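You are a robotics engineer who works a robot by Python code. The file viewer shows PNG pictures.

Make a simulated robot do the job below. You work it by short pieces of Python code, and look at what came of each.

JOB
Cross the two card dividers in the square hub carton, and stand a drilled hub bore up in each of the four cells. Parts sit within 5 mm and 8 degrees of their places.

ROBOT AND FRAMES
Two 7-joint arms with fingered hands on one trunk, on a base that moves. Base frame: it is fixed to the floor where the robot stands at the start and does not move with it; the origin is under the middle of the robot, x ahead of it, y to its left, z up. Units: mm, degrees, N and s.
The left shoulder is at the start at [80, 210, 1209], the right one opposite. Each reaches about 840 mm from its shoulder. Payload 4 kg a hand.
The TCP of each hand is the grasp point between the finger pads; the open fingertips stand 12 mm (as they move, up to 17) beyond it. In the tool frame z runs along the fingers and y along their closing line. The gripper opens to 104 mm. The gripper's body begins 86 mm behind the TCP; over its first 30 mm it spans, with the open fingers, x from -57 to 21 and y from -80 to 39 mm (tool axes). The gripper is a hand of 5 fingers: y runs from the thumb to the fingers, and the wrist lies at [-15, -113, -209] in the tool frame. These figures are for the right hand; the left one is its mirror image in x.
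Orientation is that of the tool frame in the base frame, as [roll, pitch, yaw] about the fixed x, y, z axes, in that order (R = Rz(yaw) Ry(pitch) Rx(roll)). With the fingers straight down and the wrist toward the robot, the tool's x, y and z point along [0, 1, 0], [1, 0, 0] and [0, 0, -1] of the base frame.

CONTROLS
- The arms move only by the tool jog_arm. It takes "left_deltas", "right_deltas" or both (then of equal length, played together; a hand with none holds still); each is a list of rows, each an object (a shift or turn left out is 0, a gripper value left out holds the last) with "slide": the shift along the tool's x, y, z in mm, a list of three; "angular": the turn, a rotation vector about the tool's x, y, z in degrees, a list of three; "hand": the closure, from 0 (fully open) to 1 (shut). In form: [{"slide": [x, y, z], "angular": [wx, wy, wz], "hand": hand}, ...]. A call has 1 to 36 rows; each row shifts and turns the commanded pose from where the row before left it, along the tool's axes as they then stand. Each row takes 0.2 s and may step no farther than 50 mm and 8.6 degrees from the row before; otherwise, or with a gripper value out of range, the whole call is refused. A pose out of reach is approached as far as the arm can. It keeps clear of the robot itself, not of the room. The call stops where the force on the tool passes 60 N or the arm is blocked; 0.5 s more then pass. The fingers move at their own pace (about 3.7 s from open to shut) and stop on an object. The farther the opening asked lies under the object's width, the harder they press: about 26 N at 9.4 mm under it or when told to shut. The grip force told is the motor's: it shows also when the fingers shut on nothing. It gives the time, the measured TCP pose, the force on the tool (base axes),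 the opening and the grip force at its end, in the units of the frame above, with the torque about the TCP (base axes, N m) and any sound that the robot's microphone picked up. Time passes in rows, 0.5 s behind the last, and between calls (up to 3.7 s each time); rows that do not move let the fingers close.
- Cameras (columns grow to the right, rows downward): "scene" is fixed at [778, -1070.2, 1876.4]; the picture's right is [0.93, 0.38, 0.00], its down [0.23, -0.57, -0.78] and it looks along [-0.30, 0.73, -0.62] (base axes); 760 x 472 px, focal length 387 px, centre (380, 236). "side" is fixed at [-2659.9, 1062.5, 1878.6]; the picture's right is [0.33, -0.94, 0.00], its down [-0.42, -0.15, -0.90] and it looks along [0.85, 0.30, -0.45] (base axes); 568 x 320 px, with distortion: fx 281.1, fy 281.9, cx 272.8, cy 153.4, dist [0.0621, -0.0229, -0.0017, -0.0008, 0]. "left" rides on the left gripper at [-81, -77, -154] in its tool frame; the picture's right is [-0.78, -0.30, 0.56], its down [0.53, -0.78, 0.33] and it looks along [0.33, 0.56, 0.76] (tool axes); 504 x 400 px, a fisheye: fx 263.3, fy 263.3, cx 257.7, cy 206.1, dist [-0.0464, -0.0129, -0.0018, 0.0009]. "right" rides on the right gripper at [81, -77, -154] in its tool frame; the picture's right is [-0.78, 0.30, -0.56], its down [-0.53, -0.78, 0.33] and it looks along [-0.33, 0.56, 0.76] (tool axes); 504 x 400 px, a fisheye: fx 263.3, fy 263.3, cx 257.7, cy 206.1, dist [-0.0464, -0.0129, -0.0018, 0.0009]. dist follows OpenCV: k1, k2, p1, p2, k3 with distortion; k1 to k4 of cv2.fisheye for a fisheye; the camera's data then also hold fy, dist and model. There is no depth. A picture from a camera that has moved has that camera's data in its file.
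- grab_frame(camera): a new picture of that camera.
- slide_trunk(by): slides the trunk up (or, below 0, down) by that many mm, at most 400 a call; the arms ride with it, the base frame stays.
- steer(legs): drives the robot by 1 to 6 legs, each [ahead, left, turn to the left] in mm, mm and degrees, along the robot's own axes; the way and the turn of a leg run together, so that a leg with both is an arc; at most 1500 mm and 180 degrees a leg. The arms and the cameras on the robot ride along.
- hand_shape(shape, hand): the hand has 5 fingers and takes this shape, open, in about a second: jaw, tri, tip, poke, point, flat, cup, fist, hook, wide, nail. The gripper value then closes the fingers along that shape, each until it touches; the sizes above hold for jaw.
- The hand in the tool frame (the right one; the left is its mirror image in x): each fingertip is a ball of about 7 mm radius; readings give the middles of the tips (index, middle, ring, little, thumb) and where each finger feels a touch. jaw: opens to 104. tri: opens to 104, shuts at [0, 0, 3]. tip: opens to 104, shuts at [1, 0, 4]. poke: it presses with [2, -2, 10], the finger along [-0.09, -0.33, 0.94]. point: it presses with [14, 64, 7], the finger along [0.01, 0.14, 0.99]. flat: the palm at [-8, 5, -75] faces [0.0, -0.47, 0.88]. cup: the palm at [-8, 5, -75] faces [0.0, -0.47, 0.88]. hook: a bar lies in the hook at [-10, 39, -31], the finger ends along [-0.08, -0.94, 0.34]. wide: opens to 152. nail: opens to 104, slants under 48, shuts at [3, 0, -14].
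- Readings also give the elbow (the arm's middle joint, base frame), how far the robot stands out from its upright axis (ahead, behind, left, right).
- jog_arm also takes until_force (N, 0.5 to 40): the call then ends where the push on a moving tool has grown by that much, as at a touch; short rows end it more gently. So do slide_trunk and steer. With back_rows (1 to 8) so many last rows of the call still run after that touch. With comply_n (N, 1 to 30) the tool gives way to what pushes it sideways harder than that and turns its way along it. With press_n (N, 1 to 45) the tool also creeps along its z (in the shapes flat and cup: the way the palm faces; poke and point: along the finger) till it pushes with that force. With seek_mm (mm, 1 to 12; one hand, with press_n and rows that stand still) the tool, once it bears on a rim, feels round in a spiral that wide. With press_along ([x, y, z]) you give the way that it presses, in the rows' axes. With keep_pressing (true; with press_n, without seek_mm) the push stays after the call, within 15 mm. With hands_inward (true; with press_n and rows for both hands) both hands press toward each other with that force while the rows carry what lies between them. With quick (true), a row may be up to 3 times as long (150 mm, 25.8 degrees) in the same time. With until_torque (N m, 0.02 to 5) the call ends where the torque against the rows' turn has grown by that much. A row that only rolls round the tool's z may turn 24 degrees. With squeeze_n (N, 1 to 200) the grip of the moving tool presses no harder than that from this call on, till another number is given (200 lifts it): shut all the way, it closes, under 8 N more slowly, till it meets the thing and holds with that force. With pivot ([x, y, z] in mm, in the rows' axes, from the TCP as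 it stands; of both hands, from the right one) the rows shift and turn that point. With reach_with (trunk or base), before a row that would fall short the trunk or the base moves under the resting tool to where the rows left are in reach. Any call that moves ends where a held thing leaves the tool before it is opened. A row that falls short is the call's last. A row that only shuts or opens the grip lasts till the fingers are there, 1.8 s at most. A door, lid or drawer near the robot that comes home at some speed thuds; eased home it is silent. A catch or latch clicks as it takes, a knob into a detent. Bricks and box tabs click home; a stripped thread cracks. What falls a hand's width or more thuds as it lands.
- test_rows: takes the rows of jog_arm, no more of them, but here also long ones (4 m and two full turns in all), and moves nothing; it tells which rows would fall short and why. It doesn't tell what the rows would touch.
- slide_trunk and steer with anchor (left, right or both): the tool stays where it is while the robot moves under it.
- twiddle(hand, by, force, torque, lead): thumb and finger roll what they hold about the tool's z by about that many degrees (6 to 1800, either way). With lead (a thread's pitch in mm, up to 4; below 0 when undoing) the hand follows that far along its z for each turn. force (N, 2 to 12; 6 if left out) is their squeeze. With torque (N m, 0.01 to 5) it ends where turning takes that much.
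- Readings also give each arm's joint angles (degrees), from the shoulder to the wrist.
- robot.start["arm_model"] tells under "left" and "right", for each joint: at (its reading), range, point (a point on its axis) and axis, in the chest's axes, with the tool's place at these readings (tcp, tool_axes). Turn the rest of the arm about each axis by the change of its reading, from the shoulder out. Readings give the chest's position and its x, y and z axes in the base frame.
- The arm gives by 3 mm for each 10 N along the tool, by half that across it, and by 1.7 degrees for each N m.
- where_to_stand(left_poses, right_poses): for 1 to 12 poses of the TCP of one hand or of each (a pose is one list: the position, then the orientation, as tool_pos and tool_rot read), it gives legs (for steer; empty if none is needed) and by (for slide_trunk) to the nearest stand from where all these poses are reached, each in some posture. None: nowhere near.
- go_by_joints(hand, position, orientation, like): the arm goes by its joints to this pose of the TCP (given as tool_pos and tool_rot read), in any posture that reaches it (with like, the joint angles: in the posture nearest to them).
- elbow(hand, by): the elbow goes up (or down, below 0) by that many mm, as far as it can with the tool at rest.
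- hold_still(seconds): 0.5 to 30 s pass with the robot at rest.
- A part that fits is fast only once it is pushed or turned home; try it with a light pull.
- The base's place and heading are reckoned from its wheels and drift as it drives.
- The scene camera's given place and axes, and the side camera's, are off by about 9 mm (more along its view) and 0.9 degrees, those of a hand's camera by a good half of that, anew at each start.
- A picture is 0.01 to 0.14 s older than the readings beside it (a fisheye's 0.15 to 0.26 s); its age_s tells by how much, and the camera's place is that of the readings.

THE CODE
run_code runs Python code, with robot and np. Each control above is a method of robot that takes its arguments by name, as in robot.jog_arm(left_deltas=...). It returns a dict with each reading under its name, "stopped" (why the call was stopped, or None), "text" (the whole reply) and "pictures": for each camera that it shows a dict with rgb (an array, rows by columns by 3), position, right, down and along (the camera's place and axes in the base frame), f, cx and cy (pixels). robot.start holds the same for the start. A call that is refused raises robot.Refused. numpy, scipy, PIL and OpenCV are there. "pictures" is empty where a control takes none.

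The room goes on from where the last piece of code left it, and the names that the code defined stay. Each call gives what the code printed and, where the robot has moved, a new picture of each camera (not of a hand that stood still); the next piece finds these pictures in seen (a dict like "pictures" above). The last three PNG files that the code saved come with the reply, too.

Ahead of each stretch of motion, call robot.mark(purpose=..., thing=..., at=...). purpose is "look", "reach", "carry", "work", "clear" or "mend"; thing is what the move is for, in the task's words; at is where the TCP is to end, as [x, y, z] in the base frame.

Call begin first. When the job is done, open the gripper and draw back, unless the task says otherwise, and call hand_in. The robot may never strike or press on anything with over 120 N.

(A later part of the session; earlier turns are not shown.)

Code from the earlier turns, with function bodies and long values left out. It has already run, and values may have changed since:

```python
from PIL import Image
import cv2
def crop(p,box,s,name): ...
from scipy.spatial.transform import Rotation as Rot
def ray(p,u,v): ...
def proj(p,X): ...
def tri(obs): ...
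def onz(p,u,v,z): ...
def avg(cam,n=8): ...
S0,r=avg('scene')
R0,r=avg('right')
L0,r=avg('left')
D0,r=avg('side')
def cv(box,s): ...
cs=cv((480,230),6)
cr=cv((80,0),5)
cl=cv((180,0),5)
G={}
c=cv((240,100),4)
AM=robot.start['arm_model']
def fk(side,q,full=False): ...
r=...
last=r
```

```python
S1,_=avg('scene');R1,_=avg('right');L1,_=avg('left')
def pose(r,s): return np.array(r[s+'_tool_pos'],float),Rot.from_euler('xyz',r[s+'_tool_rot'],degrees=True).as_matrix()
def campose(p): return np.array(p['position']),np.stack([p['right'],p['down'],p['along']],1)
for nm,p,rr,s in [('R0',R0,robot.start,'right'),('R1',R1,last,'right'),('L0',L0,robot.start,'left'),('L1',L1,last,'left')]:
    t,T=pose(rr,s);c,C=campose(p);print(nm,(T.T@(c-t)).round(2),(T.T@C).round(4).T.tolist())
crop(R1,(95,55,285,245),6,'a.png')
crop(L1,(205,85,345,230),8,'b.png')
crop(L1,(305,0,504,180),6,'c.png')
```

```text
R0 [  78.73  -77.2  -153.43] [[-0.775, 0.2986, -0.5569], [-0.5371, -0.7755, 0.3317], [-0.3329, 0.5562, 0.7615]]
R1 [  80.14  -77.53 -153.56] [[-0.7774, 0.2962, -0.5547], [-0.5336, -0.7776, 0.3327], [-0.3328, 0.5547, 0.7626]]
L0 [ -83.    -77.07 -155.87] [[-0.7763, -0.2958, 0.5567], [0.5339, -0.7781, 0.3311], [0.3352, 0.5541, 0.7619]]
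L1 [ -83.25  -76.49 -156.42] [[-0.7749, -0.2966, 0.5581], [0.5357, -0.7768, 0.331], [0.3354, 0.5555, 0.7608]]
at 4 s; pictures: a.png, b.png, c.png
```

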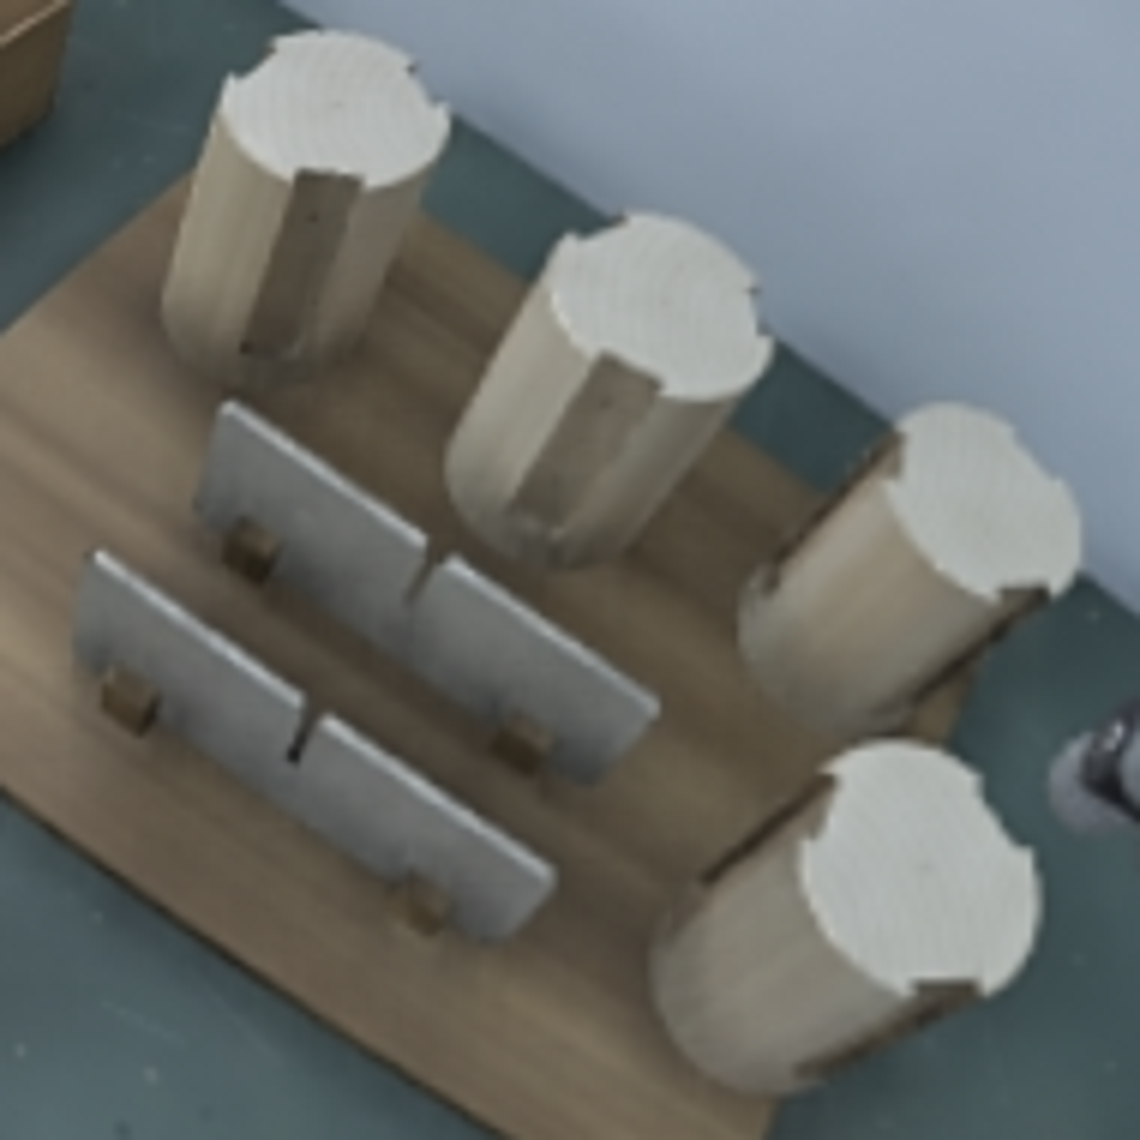

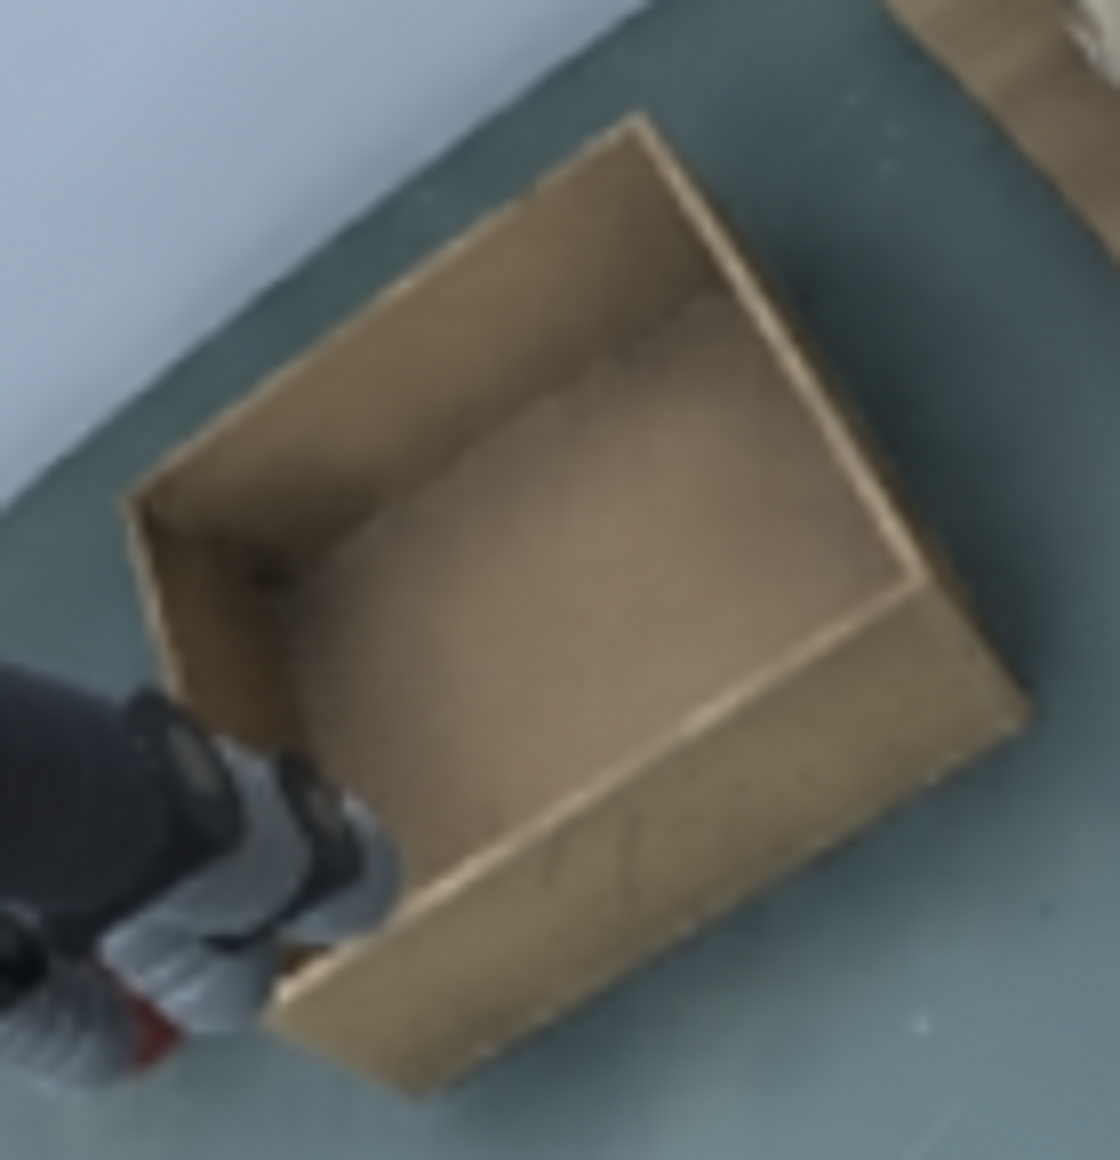

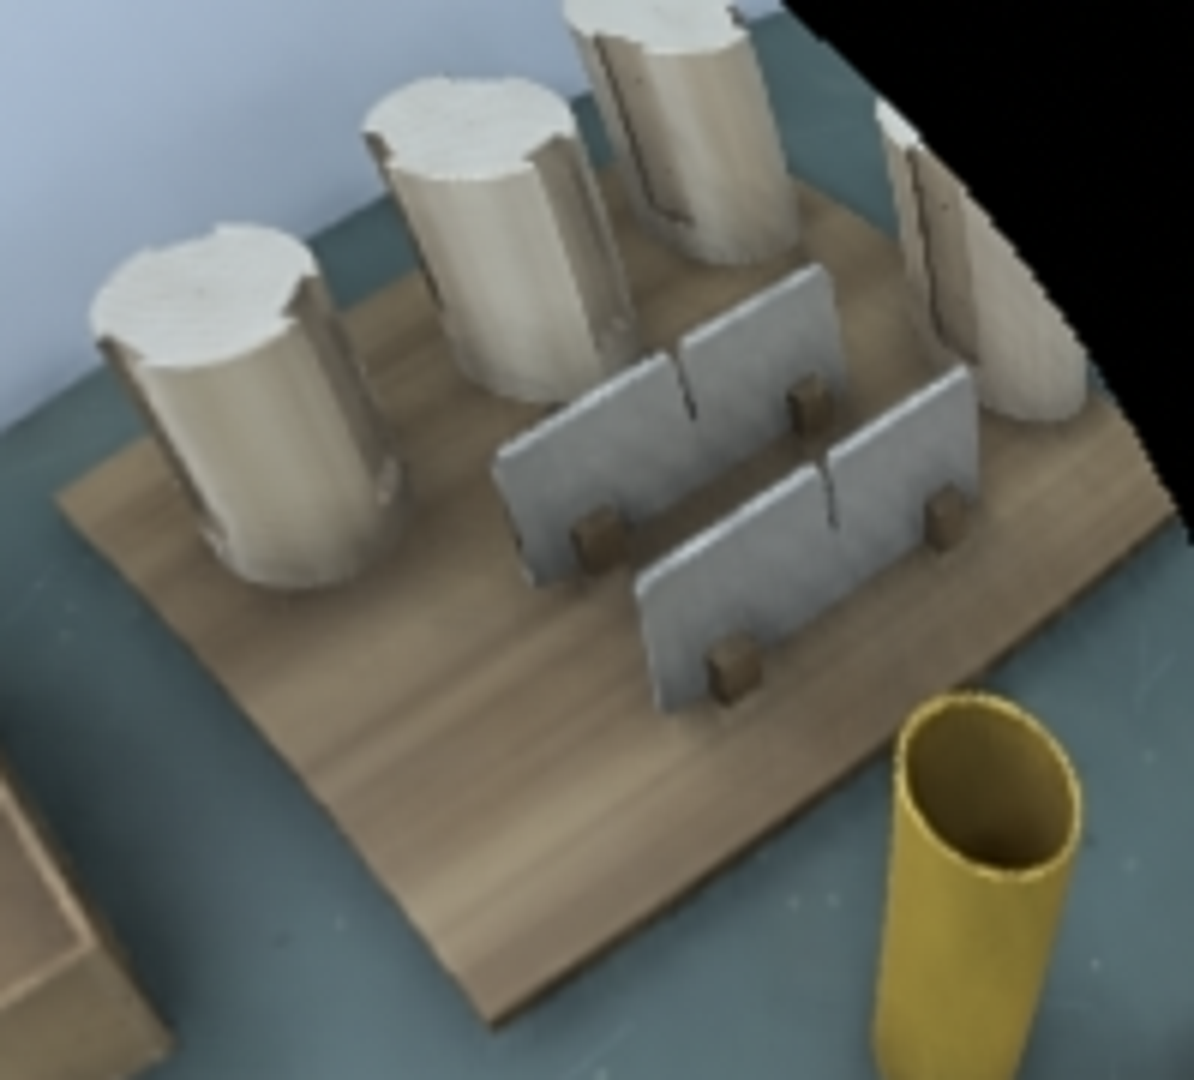

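```python
crop(R1,(10,20,130,170),8,'a.png')
crop(R1,(100,115,215,220),10,'b.png')
crop(L1,(380,35,480,125),11,'c.png')
```

```text
at 4 s; pictures: a.png, b.png, c.png
```

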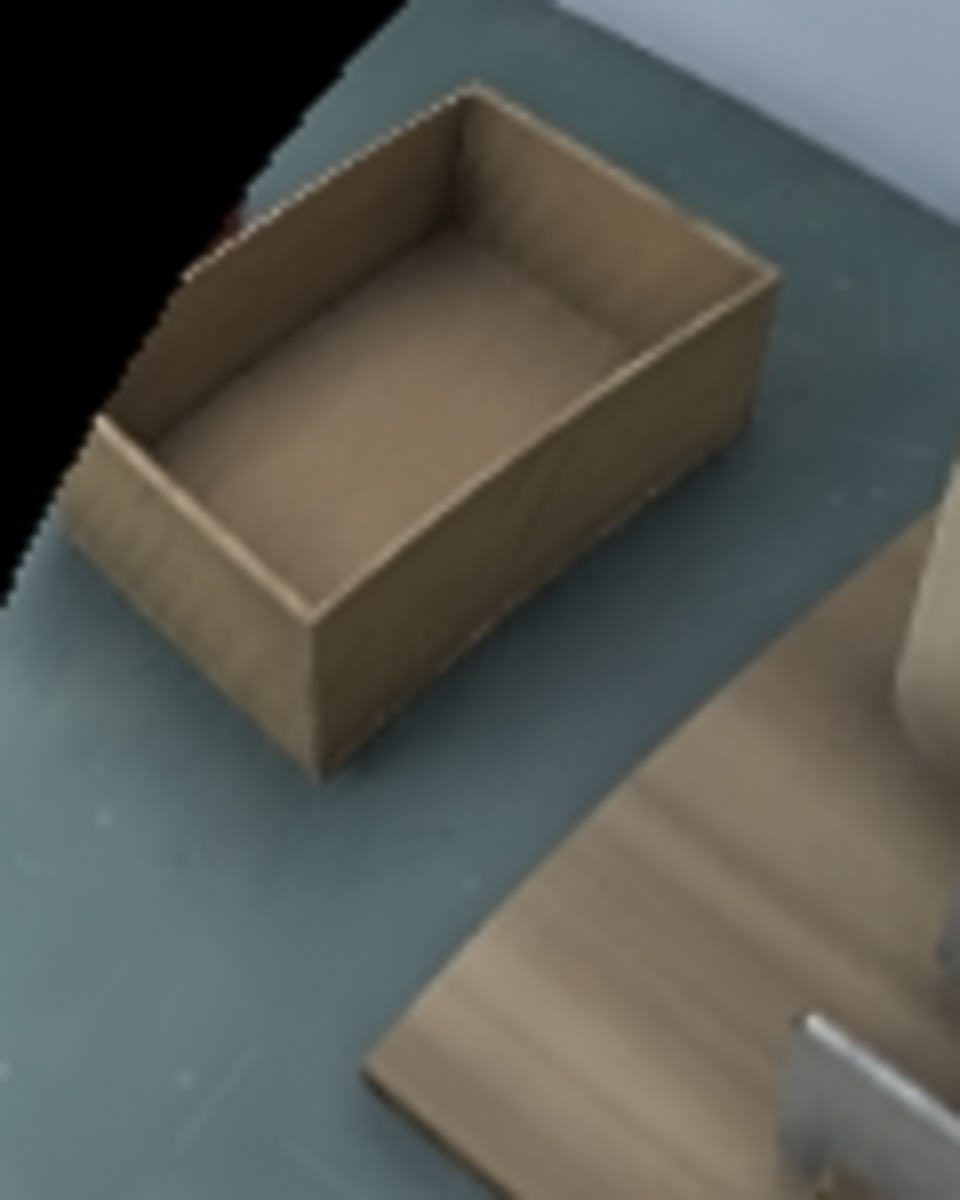

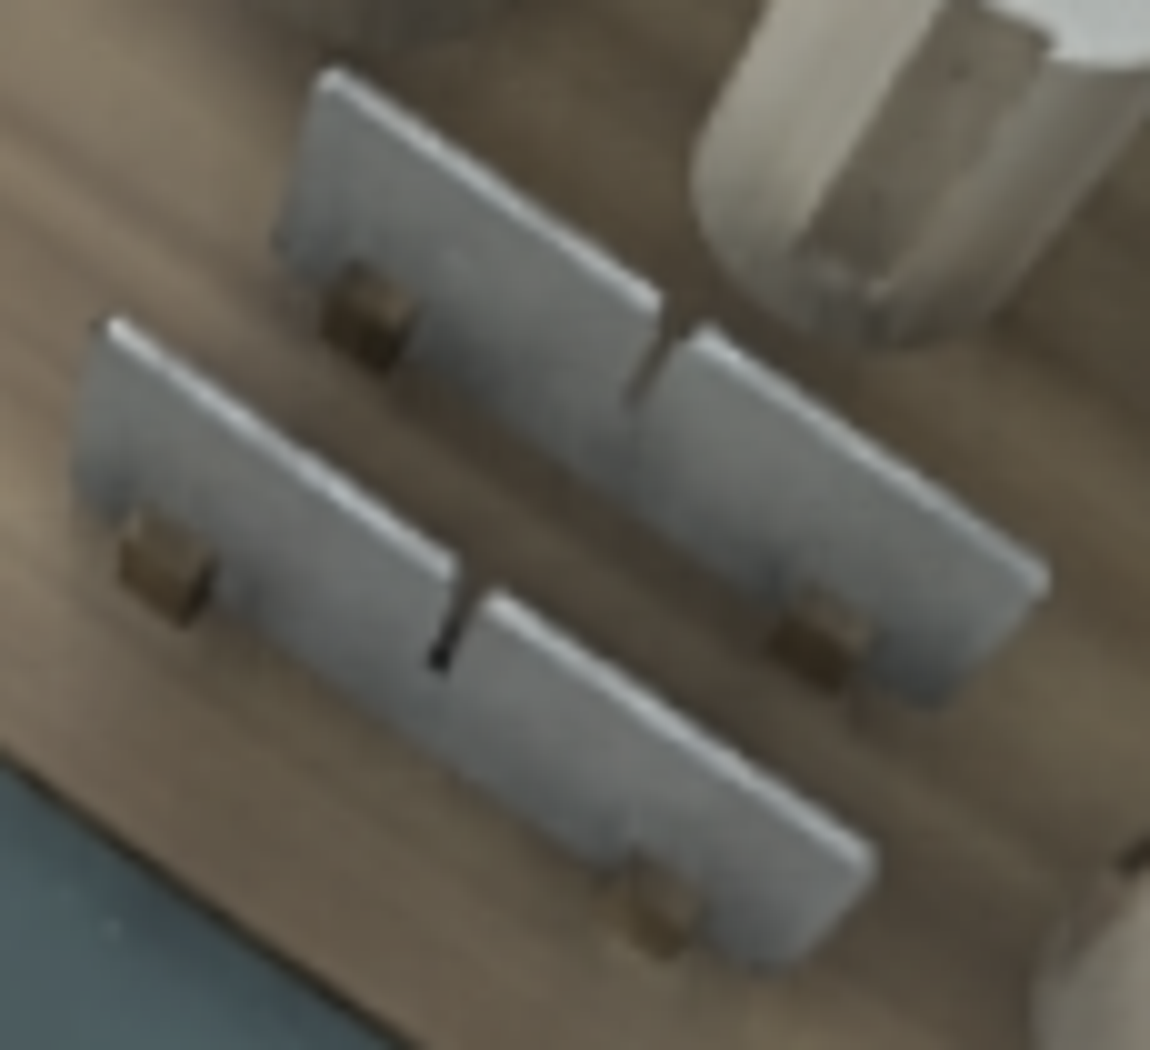

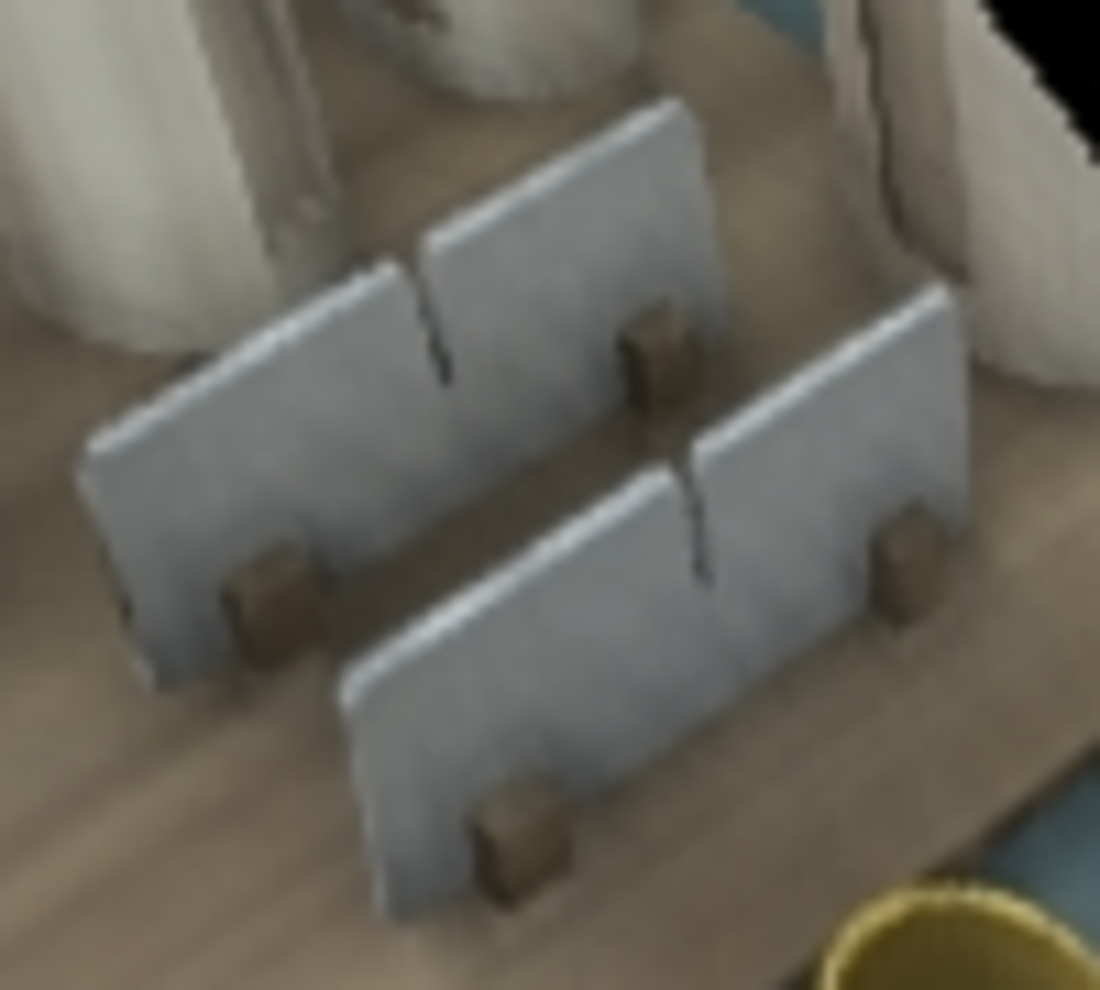

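```python
from scipy.optimize import least_squares
V={'S0':(S0,'scene',1),'R0':(R0,'right',0),'L0':(L0,'left',0),'R1':(R1,'right',1),'L1':(L1,'left',1)}
PAR={};PRI={}
def addp(n,v,sig=None,mu=None):
    PAR[n]=np.array(v,float)
    if sig is not None: PRI[n]=(np.array(v if mu is None else mu,float),np.array(sig,float))
addp('he_scene',[0]*6,[9,9,15,.9,.9,.9]);addp('he_left',[0]*6,[3.5,3.5,4,.4,.4,.4]);addp('he_right',[0]*6,[3.5,3.5,4,.4,.4,.4])
addp('drift',[0,0,0],[5,5,.5])
def addview(n,p,cam,ep=1):
    V[n]=(p,cam,ep)
    if cam!='scene': addp('n_'+n,[0]*6,[.4,.4,.4,.08,.08,.08])
for n,(p,c_,e) in list(V.items()): addview(n,p,c_,e)
def Rz(a):
    a=np.radians(a);return np.array([[np.cos(a),-np.sin(a),0],[np.sin(a),np.cos(a),0],[0,0,1]])
def rv(w): return cv2.Rodrigues(np.radians(np.array(w,float)))[0]
def corr(p,cam,par=None,n=None,ep=1):
    par=par or PAR
    c,C=campose(p);u,_,vt=np.linalg.svd(C);C=u@vt;h=par['he_'+cam]
    if n and 'n_'+n in par: h=h+par['n_'+n]
    c=c+C@h[:3];C=C@rv(h[3:])
    if ep==0:
        d=par['drift'];Q=Rz(d[2]);c=Q@c+[d[0],d[1],0];C=Q@C
    q={k:p[k] for k in ('f','cx','cy','fy','dist','model','rgb') if k in p}
    q.update(position=c,right=C[:,0],down=C[:,1],along=C[:,2]);return q
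def cam_of(n,par=None):
    p,cam,ep=V[n];return corr(p,cam,par,n,ep)
addp('carton',[988,128,5.6,77,832]);addp('zt',[777]);addp('board',[1027,-184,7.4,127,166,784])
addp('div1',[944,-194,7.4]);addp('div2',[1002,-187,7.4]);addp('divd',[71,837])
for i in range(1,5): addp('hub%d'%i,list(G['hub%d'%i][:2]))
addp('hubz',[877])
def pt(n,par):
    k=n.split()
    if k[0]=='c':
        c=par['carton'];su={'n':-1,'f':1}[k[1][0]];sv={'l':1,'r':-1}[k[1][1]]
        h=c[3]+(1.5 if k[2]=='b' else 0);z=c[4] if k[2]=='t' else par['zt'][0]
        return Rz(c[2])@[su*h,sv*h,0]+[c[0],c[1],z]
    if k[0]=='b':
        c=par['board'];su={'n':-1,'f':1}[k[1][0]];sv={'l':1,'r':-1}[k[1][1]]
        return Rz(c[2])@[su*c[3],sv*c[4],0]+[c[0],c[1],c[5]]
    if k[0][:3]=='div':
        c=par[k[0]];d=par['divd'];return Rz(c[2])@[0,{'l':1,'m':0,'r':-1}[k[1]]*d[0],0]+[c[0],c[1],d[1]]
    if k[0][:3]=='hub': return np.r_[par[k[0]][:2],par['hubz']]
    return par[n]
OBS=[]
def ob(v,c,d):
    for k,q in d.items(): OBS.append((v,k,np.array(c(*q))))
ob('S0',cs,{'c nl t':(309,209),'c nr t':(308,375),'c fr t':(579,427),'c fl t':(556,255),'c nr b':(287,434),'b nl':(209,504),'b nr':(213,1018),'b fl':(664,589),'b fr':(775,1151),'div1 l':(312,585),'div1 m':(319,695),'div2 l':(426,608),'div2 m':(437,715),'hub1':(589,542),'hub2':(640,722),'hub3':(705,920),'hub4':(441,915)})
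ob('R0',cr,{'c nl t':(94,173),'c nr t':(308,275),'c fr t':(456,158),'c fl t':(257,72),'c nr b':(281,352),'c nl b':(72,253),'b nl':(351,457),'b nr':(930,782),'b fl':(561,232),'div1 l':(597,418),'div1 r':(845,565),'div1 m':(723,492),'div2 l':(640,360),'div2 r':(871,504),'div2 m':(760,430),'hub1':(666,216),'hub2':(850,318),'hub3':(1017,410),'hub4':(1032,560)})
ob('L0',cl,{'c nl t':(284,635),'c nr t':(530,425),'c fr t':(404,326),'c fl t':(205,508),'c nr b':(588,497),'c nl b':(353,699),'b nl':(753,437),'b nr':(1163,125),'b fl':(500,281),'div1 l':(794,213),'div1 r':(979,90),'div1 m':(889,150),'div2 l':(718,184),'div2 r':(904,66),'div2 m':(812,121),'hub1':(558,137),'hub2':(697,37)})
ob('R1',cv((95,55),6),{'hub1':(337,104),'hub2':(661,304),'hub3':(988,499),'hub4':(926,865)})
ob('R1',cv((10,20),8),{'c fl t':(474,87),'c fr t':(774,273),'c nr t':(313,616),'c nr b':(322,785),'c fr b':(750,430),'b nl':(363,1067)})
ob('R1',cv((100,115),10),{'div1 l':(113,322),'div1 r':(868,858),'div1 m':(471,583),'div2 l':(328,73),'div2 r':(1042,577),'div2 m':(679,319)})
ob('L1',cv((380,35),11),{'div1 l':(346,688),'div1 r':(944,291),'div1 m':(683,461),'div2 l':(90,452),'div2 r':(677,102),'div2 m':(409,256)})
ob('L1',cv((305,0),6),{'hub1':(205,292),'hub2':(468,125),'b nl':(492,1020),'b fl':(55,497)})
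ob('L1',cv((205,85),8),{'c fr t':(638,119),'c nr t':(918,578),'c fl t':(128,499),'c nl t':(270,1002),'c nr b':(1032,718),'c nl b':(415,1102)})
def solve(resfun,names,**kw):
    sz=[len(PAR[n]) for n in names];ix=np.cumsum([0]+sz)
    def un(x):
        par=dict(PAR)
        for i,n in enumerate(names): par[n]=x[ix[i]:ix[i+1]]
        return par
    def f(x):
        par=un(x)
        return np.concatenate([resfun(par)]+[(par[n]-PRI[n][0])/PRI[n][1] for n in names if n in PRI])
    s=least_squares(f,np.concatenate([PAR[n] for n in names]),method='lm',**kw)
    PAR.update({k:np.array(v) for k,v in un(s.x).items()})
    sd=np.sqrt(np.diag(np.linalg.pinv(s.jac.T@s.jac)))
    return s,{n:sd[ix[i]:ix[i+1]] for i,n in enumerate(names)}
def res_pts(par,cams=None):
    cams=cams or {n:cam_of(n,par) for n in V}
    return np.concatenate([(proj(cams[v],pt(k,par))[0]-uv)/0.4 for v,k,uv in OBS])
np.set_printoptions(suppress=True,precision=2,linewidth=170)
s,sd=solve(res_pts,list(PAR))
print(np.sqrt(np.mean(res_pts(PAR)**2))*.4)
for n in PAR: print(n,PAR[n],sd[n])
```

```text
0.32290769689634025
he_scene [ 1.04 -5.76 11.24 -0.75  0.23  0.03] [ 6.24  5.8  10.07  0.22  0.25  0.28]
he_left [ 0.46 -3.71  6.78  0.1  -0.52 -0.15] [2.69 2.73 2.89 0.19 0.17 0.21]
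he_right [ 0.24  3.56 -6.4  -0.1  -0.56  0.01] [2.71 2.58 2.84 0.2  0.18 0.21]
drift [-0.35 -1.86  0.01] [2.61 2.54 0.13]
n_R0 [ 0.08  0.18 -0.11 -0.03 -0.    0.02] [0.39 0.39 0.39 0.07 0.07 0.07]
n_L0 [-0.2  -0.11  0.05  0.04 -0.06 -0.1 ] [0.39 0.39 0.39 0.07 0.07 0.07]
n_R1 [-0.07 -0.13  0.04  0.02 -0.02 -0.02] [0.39 0.39 0.39 0.07 0.07 0.07]
n_L1 [ 0.2   0.06  0.02 -0.03  0.04  0.09] [0.39 0.39 0.39 0.07 0.07 0.07]
carton [995.96 132.09   5.81  76.59 824.09] [3.84 3.68 0.28 0.68 4.05]
zt [768.19] [4.42]
board [1035.17 -182.56    7.35  128.39  167.74  776.11] [3.97 2.91 0.27 1.17 1.4  4.32]
div1 [ 951.34 -192.72    7.15] [3.38 2.75 0.35]
div2 [1010.13 -185.36    6.96] [3.73 2.83 0.38]
divd [ 72.   830.51] [0.64 3.96]
hub1 [1072.35  -70.36] [4.1  3.02]
hub2 [1095.38 -182.42] [4.27 2.99]
hub3 [1123.91 -289.37] [4.56 3.26]
hub4 [1008.55 -333.35] [3.79 3.21]
hubz [870.04] [3.73]
at 4 s; pictures: none, as the robot has not moved
```

```python
def overlay(p,box,s,name,lines=(),dots=(),gain=1.0,ret=False):
    im=Image.fromarray(np.clip(p['rgb']*gain,0,255).astype(np.uint8)).crop(box);im=np.array(im.resize((im.width*s,im.height*s),Image.BICUBIC))
    f=lambda uv:np.round(((uv+.5-np.array(box[:2]))*s-.5)*16).astype(np.int32)
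    for L in lines:
        cv2.polylines(im,[f(proj(p,L))],False,(255,0,0),1,cv2.LINE_AA,4)
    for d in dots:
        cv2.circle(im,tuple(int(a) for a in f(proj(p,d))[0]),32,(0,255,0),-1,cv2.LINE_AA,4)
    if ret: return im
    Image.fromarray(im).save(name)
def ball(p,c,r):
    d=c-p['position'];d/=np.linalg.norm(d);a=np.cross(d,[0.1,0.2,1]);a/=np.linalg.norm(a);b=np.cross(d,a);t=np.linspace(0,2*np.pi,40)[:,None]
    return c+r*(a*np.cos(t)+b*np.sin(t))
def tips(r,s):
    t,T=pose(r,s);return np.array(r[s+'_fingertips'])@T.T+t
p=cam_of('R1');tp=tips(last,'right');overlay(p,(200,150,350,350),6,'a.png',[ball(p,c_,7) for c_ in tp],tp,1.5)
p=cam_of('L1');tp=tips(last,'left');overlay(p,(180,165,330,365),6,'b.png',[ball(p,c_,7) for c_ in tp],tp,1.5)
p=corr(S1,'scene');tp=np.vstack([tips(last,'left'),tips(last,'right')]);overlay(p,(460,200,570,360),7,'c.png',[ball(p,c_,7) for c_ in tp],[],1.2)
```

```text
at 4 s; pictures: a.png, b.png, c.png
```

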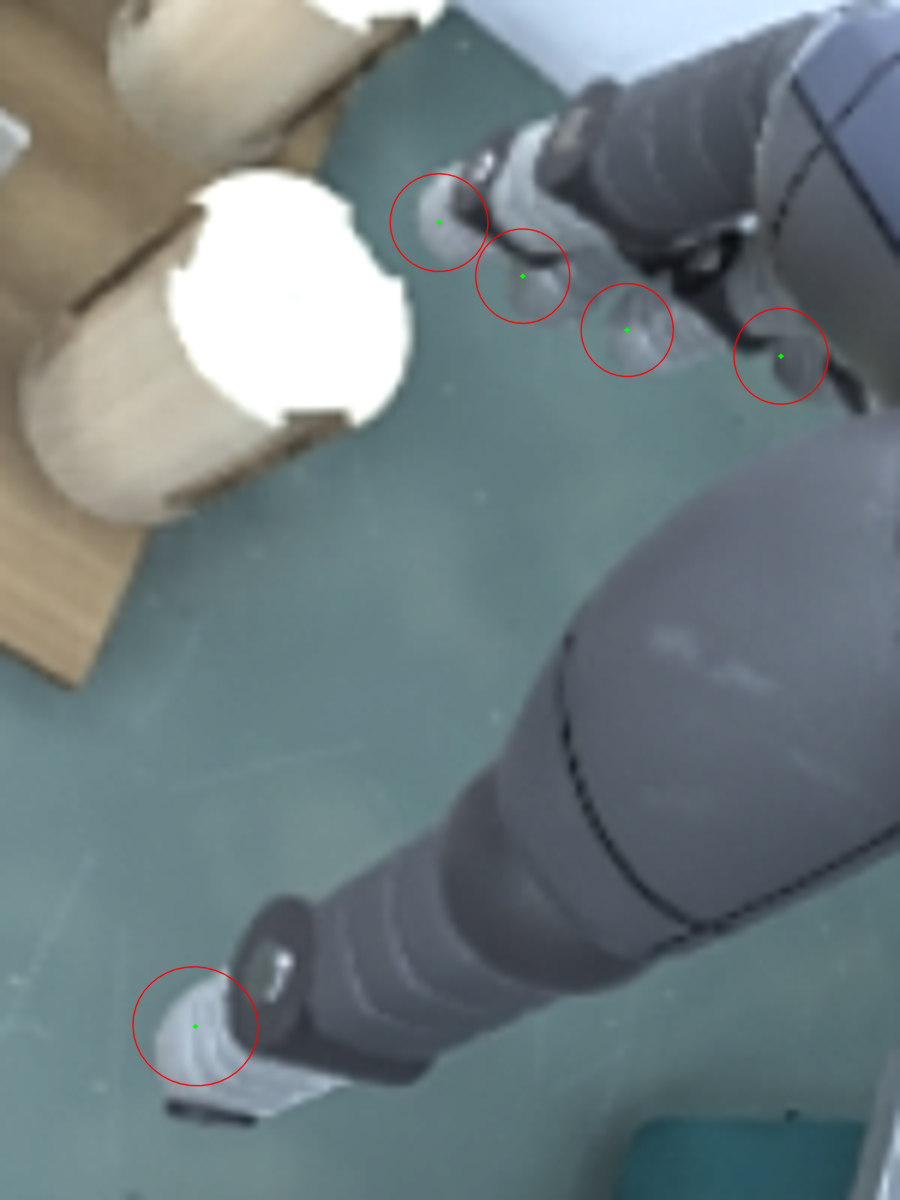

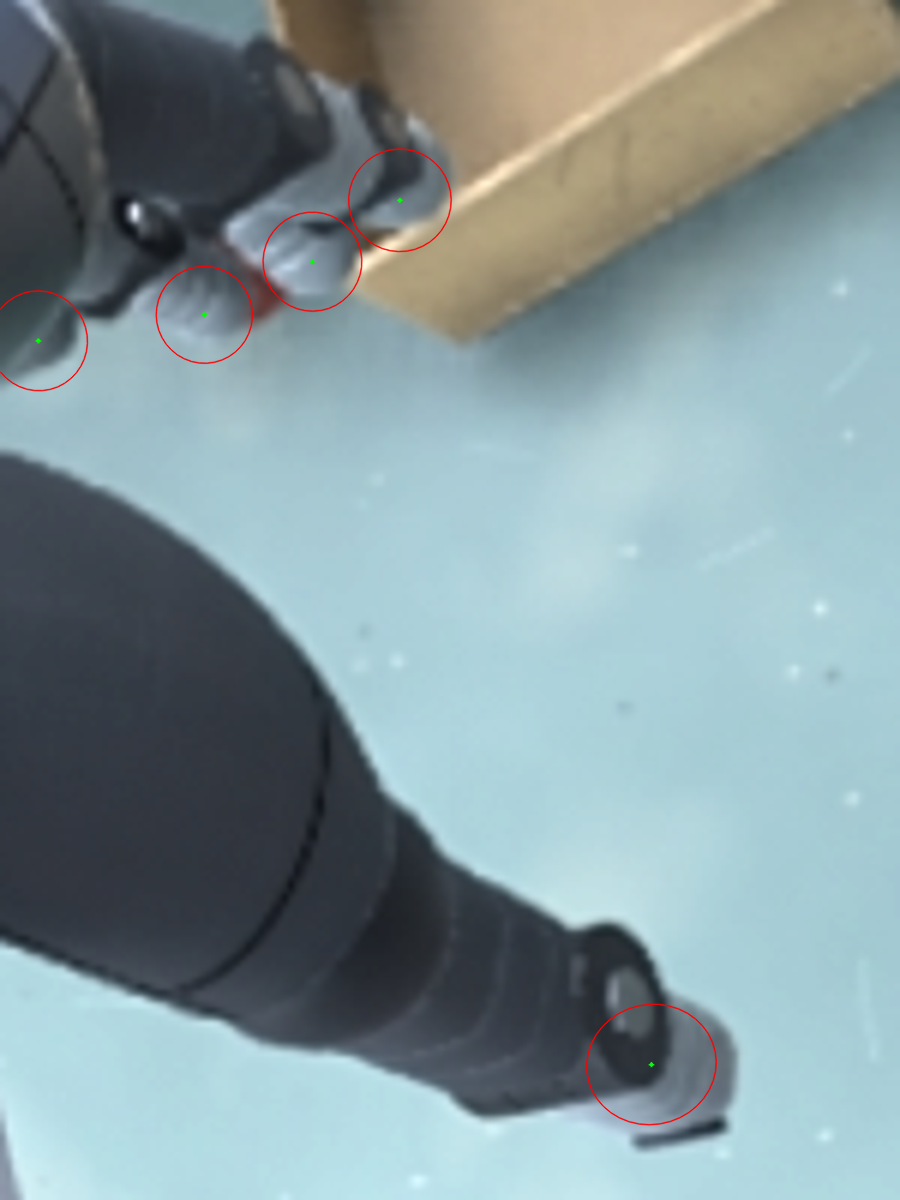

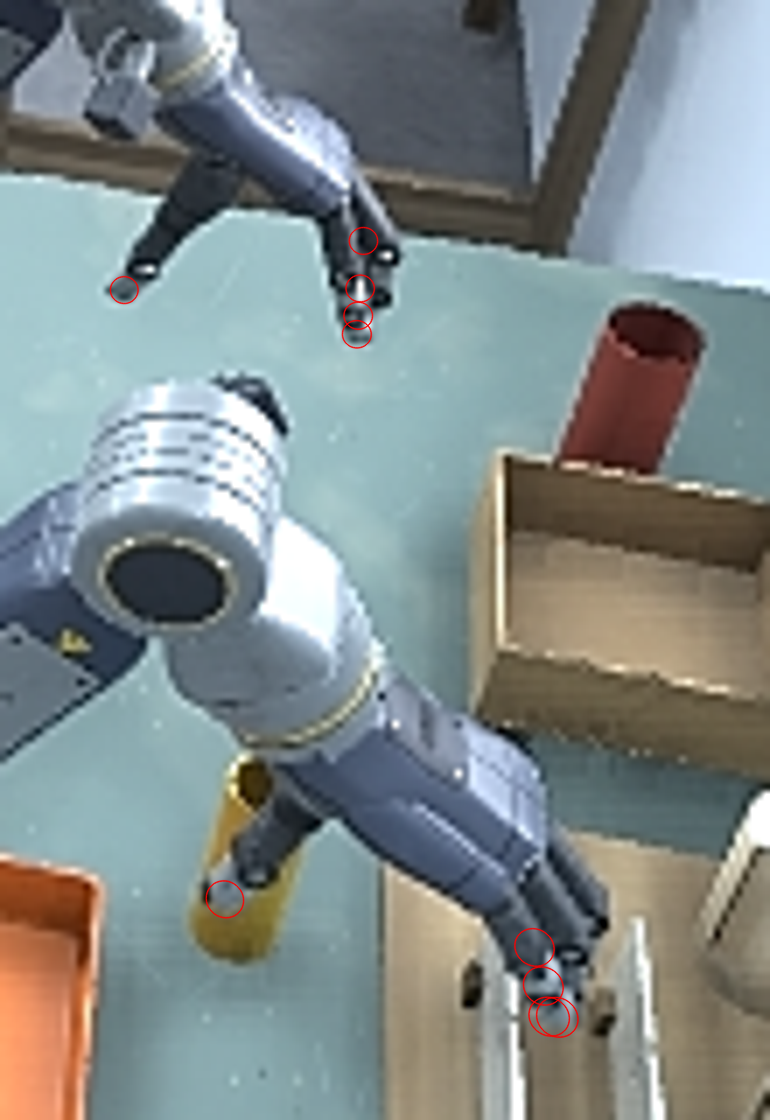

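```python
robot.mark(purpose="reach",thing="first card divider",at=[949,-173,821])
r=robot.hand_shape(shape="tri",hand="left");print(r['text']);last=r
```

```text
t: 5.1
left_tool_pos: [758.7, 90.2, 971.6]
left_tool_rot: [-179.9, 0.1, 98.3]
left_contact_force: [-0.2, 0.5, -0.1]
left_moment: [-0.01, 0.0, 0.04]
left_opening: 102.2
left_gripper_force: 0.0
left_shape: tri
left_fingertips: [[-9.1, 58.6, 3.0], [7.9, 58.9, 3.8], [24.9, -6.8, -52.4], [35.9, -8.5, -55.9], [-0.1, -59.4, 2.3]]
left_joint angles: [-6.8, 40.4, -3.8, 111.8, -4.3, -115.6, 7.4]
left_elbow: [520.2, 102.7, 909.4]
right_tool_pos: [870.0, -322.3, 1015.8]
right_tool_rot: [-179.9, 0.0, 98.2]
right_contact_force: [0.3, 0.2, 0.1]
right_moment: [-0.01, 0.04, 0.0]
right_opening: 103.7
right_gripper_force: 0.0
right_shape: jaw
right_fingertips: [[5.9, 57.1, 3.0], [-10.6, 59.6, 4.4], [-28.1, 59.4, -0.2], [-42.9, 56.5, -19.2], [-0.1, -59.0, 2.3]]
right_joint angles: [16.2, 53.5, -3.1, 97.5, 11.7, -114.1, -5.1]
right_elbow: [628.4, -351.0, 954.5]
trunk travel left (down, up): [-524.0, 316.0]
robot x, y, heading: [290.4, -121.8, 8.0]
stands out: [620.0, 270.0, 281.0, 343.0]
chest position: [294.6, -122.5, 1149.5]
chest axes: [[0.9899, 0.1417, -0.0028], [-0.1417, 0.9899, 0.0004], [0.0028, 0.0, 1.0]]
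at 5 s; pictures: scene, side
```

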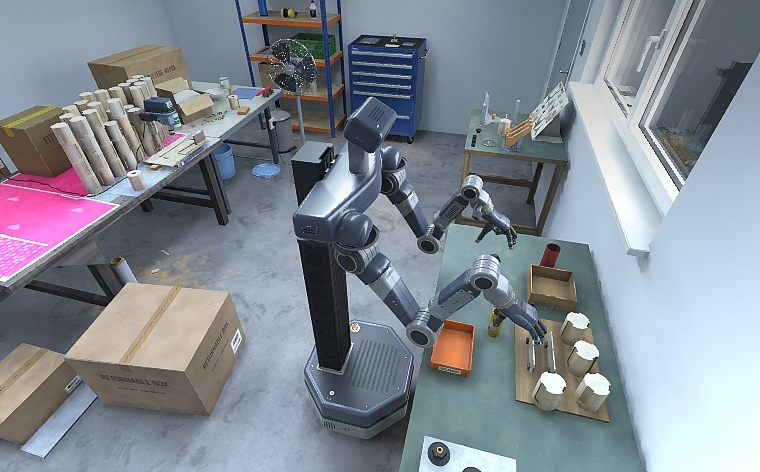

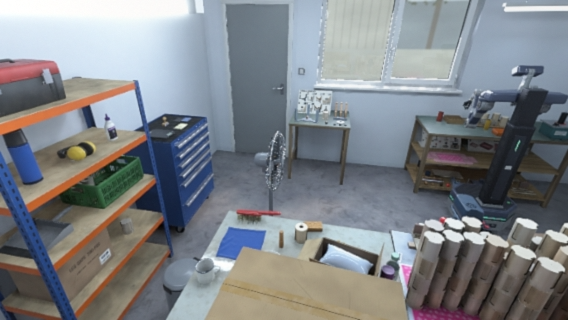

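```python
Z=np.array([0,0,1.])
def dirv(a): return np.array([np.cos(np.radians(a)),np.sin(np.radians(a)),0])
def ori(side,a,f,phi):
    a=np.array(a,float);f=np.array(f,float);c,s=np.cos(np.radians(phi)),np.sin(np.radians(phi))
    z=c*a+s*f;x=(c*f-s*a)*(1 if side=='right' else -1)
    return np.stack([x,np.cross(z,x),z],1)
def rlog(M): return np.degrees(Rot.from_matrix(M).as_rotvec())
def path(wps,n=None,step=38,ang=7.0,blend=30,nmin=2):
    # wps: list of (pos,R); corners rounded; eased in and out
    Ps=[];Rs=[]
    for (p0,r0),(p1,r1) in zip(wps[:-1],wps[1:]):
        w=rlog(r0.T@r1);L=max(np.linalg.norm(p1-p0),np.linalg.norm(w)*step/ang,1e-3);m=max(2,int(L*2))
        for t in np.arange(m)/m: Ps.append(p0+(p1-p0)*t);Rs.append(r0@rv(w*t))
    Ps.append(wps[-1][0]);Rs.append(wps[-1][1]);Ps=np.array(Ps);Rs=np.array(Rs);N=len(Ps)
    P2=Ps.copy();R2=Rs.copy()
    if len(wps)>2:
        for i in range(N):
            k=min(int(blend*2),i,N-1-i);P2[i]=Ps[i-k:i+k+1].mean(0);u,_,vt=np.linalg.svd(Rs[i-k:i+k+1].mean(0));R2[i]=u@vt
    d=[max(np.linalg.norm(P2[i+1]-P2[i])/step,np.linalg.norm(rlog(R2[i].T@R2[i+1]))/ang,1e-9) for i in range(N-1)]
    S=np.r_[0,np.cumsum(d)]
    if n is None: n=max(nmin,int(np.ceil(S[-1]+1.6)))
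    w=np.array([min(1,(i+1)/2.6,(n-i)/2.6) for i in range(n)]);t=np.cumsum(w)/w.sum()*S[-1]
    out=[]
    for x in t:
        j=min(np.searchsorted(S,x-1e-9)-1,N-2);j=max(j,0);fr=(x-S[j])/(S[j+1]-S[j])
        out.append((P2[j]+(P2[j+1]-P2[j])*fr,R2[j]@rv(rlog(R2[j].T@R2[j+1])*fr)))
    return out
def torows(p0,ps,hand=None):
    rows=[];p,R=p0
    for i,(q,Q) in enumerate(ps):
        row={'slide':[float(x) for x in R.T@(q-p)],'angular':[float(x) for x in rlog(R.T@Q)]}
        h=hand[i] if isinstance(hand,(list,np.ndarray)) else hand
        if h is not None: row['hand']=float(h)
        rows.append(row);p,R=q,Q
    return rows
def hv(op): return float(np.clip(1-op/104,0,1))
def plan(side,wps,hand=None,**kw):
    p0=pose(last,side);return torows(p0,path([p0]+[(np.array(p,float),R) for p,R in wps],**kw),hand)
def show(r,sides=('left','right')):
    print('t',r['t'],'stopped',r['stopped'])
    for l in r['text'].split('\n'):
        if any(l.startswith(s) for s in sides) and 'shape' not in l or not l.startswith(('left','right','t:','trunk','robot x','stands','chest a')): print(l)
LOG=[]
def jog(left=None,right=None,quiet=False,**kw):
    global last
    a={}
    if left is not None:a['left_deltas']=left
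    if right is not None:a['right_deltas']=right
    r=robot.jog_arm(**a,**kw);last=r;LOG.append(r)
    if not quiet: show(r,[k[:-7] for k in a])
    return r
def test(left=None,right=None):
    a={}
    if left is not None:a['left_deltas']=left
    if right is not None:a['right_deltas']=right
    r=robot.test_rows(**a);print(r['text']);return r
d1=PAR['div1'];vdir=dirv(d1[2]+90)
RA=ori('left',-Z,-vdir,25);PA=np.r_[d1[:2],0]+27*vdir
rows=plan('left',[(PA+40*vdir+Z*930,RA),(PA+Z*875,RA)],hand=hv(28),n=14)
test(left=rows)
ca=PAR['carton'];ud=dirv(ca[2]);RA2=ori('left',-Z,ud,25);PA2=np.r_[ca[:2],0]-27*ud
test(left=torows(pose(last,'left'),[(PA+Z*875,RA),(PA+Z*820,RA),(PA+Z*900,RA),(PA2+Z*900,RA2),(PA2+Z*815,RA2)]))
```

```text
every row is in reach
left fingertips at the last pose, as now bent (base frame): [[1006.0, -170.0, 876.0], [1005.0, -154.0, 867.0], [935.0, -124.0, 911.0], [931.0, -113.0, 909.0], [889.0, -176.0, 873.0]]
every row is in reach
left fingertips at the last pose, as now bent (base frame): [[972.0, 186.0, 817.0], [956.0, 186.0, 808.0], [925.0, 116.0, 852.0], [914.0, 113.0, 850.0], [975.0, 69.0, 814.0]]
at 5 s; pictures: scene, side
```

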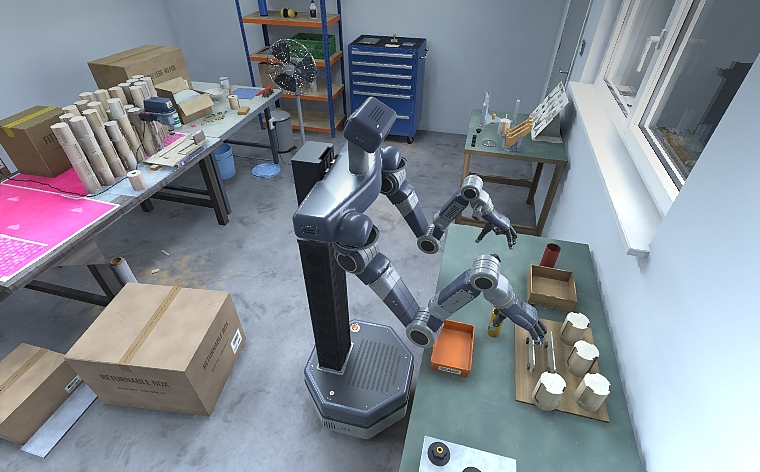

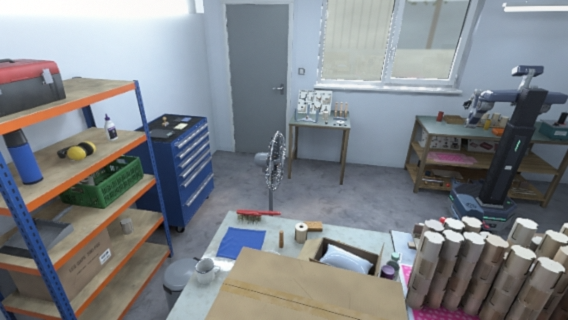

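```python
r=jog(left=rows)
L2,_=avg('left',4);R2,_=avg('right',4);st2=last
p=corr(L2,'left')
def divlines(c,Rm,L=74,H=54,t=3.6):
    # c: centre of slotted edge; Rm columns: normal, length, up(out of slotted edge)
    o=[(-L,-H+2),(-L,-2),(-L+2,0),(-4.5,0),(-2.3,-6),(-2.3,-H/2),(2.3,-H/2),(2.3,-6),(4.5,0),(L-2,0),(L,-2),(L,-H+2),(L-2,-H),(-L+2,-H),(-L,-H+2)]
    return [np.array([c+Rm@[s*t/2,a,b] for a,b in o]) for s in (-1,1)]
dl=sum([divlines(np.r_[PAR[k][:2],PAR['divd'][1]],Rz(PAR[k][2])) for k in ('div1','div2')],[])
overlay(p,(100,50,504,400),3,'a.png',dl)
crop(L2,(180,90,400,290),5,'b.png')
```

```text
t 9.1 stopped None
left_tool_pos: [947.2, -166.8, 875.3]
left_tool_rot: [-179.9, 24.5, 96.9]
left_contact_force: [-0.2, 0.5, 0.4]
left_moment: [0.01, 0.01, -0.01]
left_opening: 26.7
left_gripper_force: 0.1
left_fingertips: [[-9.0, 21.7, 4.5], [9.6, 21.4, 4.0], [25.2, -7.3, -54.7], [37.5, -8.0, -62.2], [0.2, -22.0, 2.9]]
left_joint angles: [-28.3, 53.4, -0.4, 53.5, 1.4, -63.2, 35.6]
left_elbow: [556.3, 20.5, 952.2]
left joints allow a turn about the tool's z of: [80.0, -60.0]
chest position: [295.2, -122.8, 1149.2]
at 9 s; pictures: scene, left, side, a.png, b.png
```

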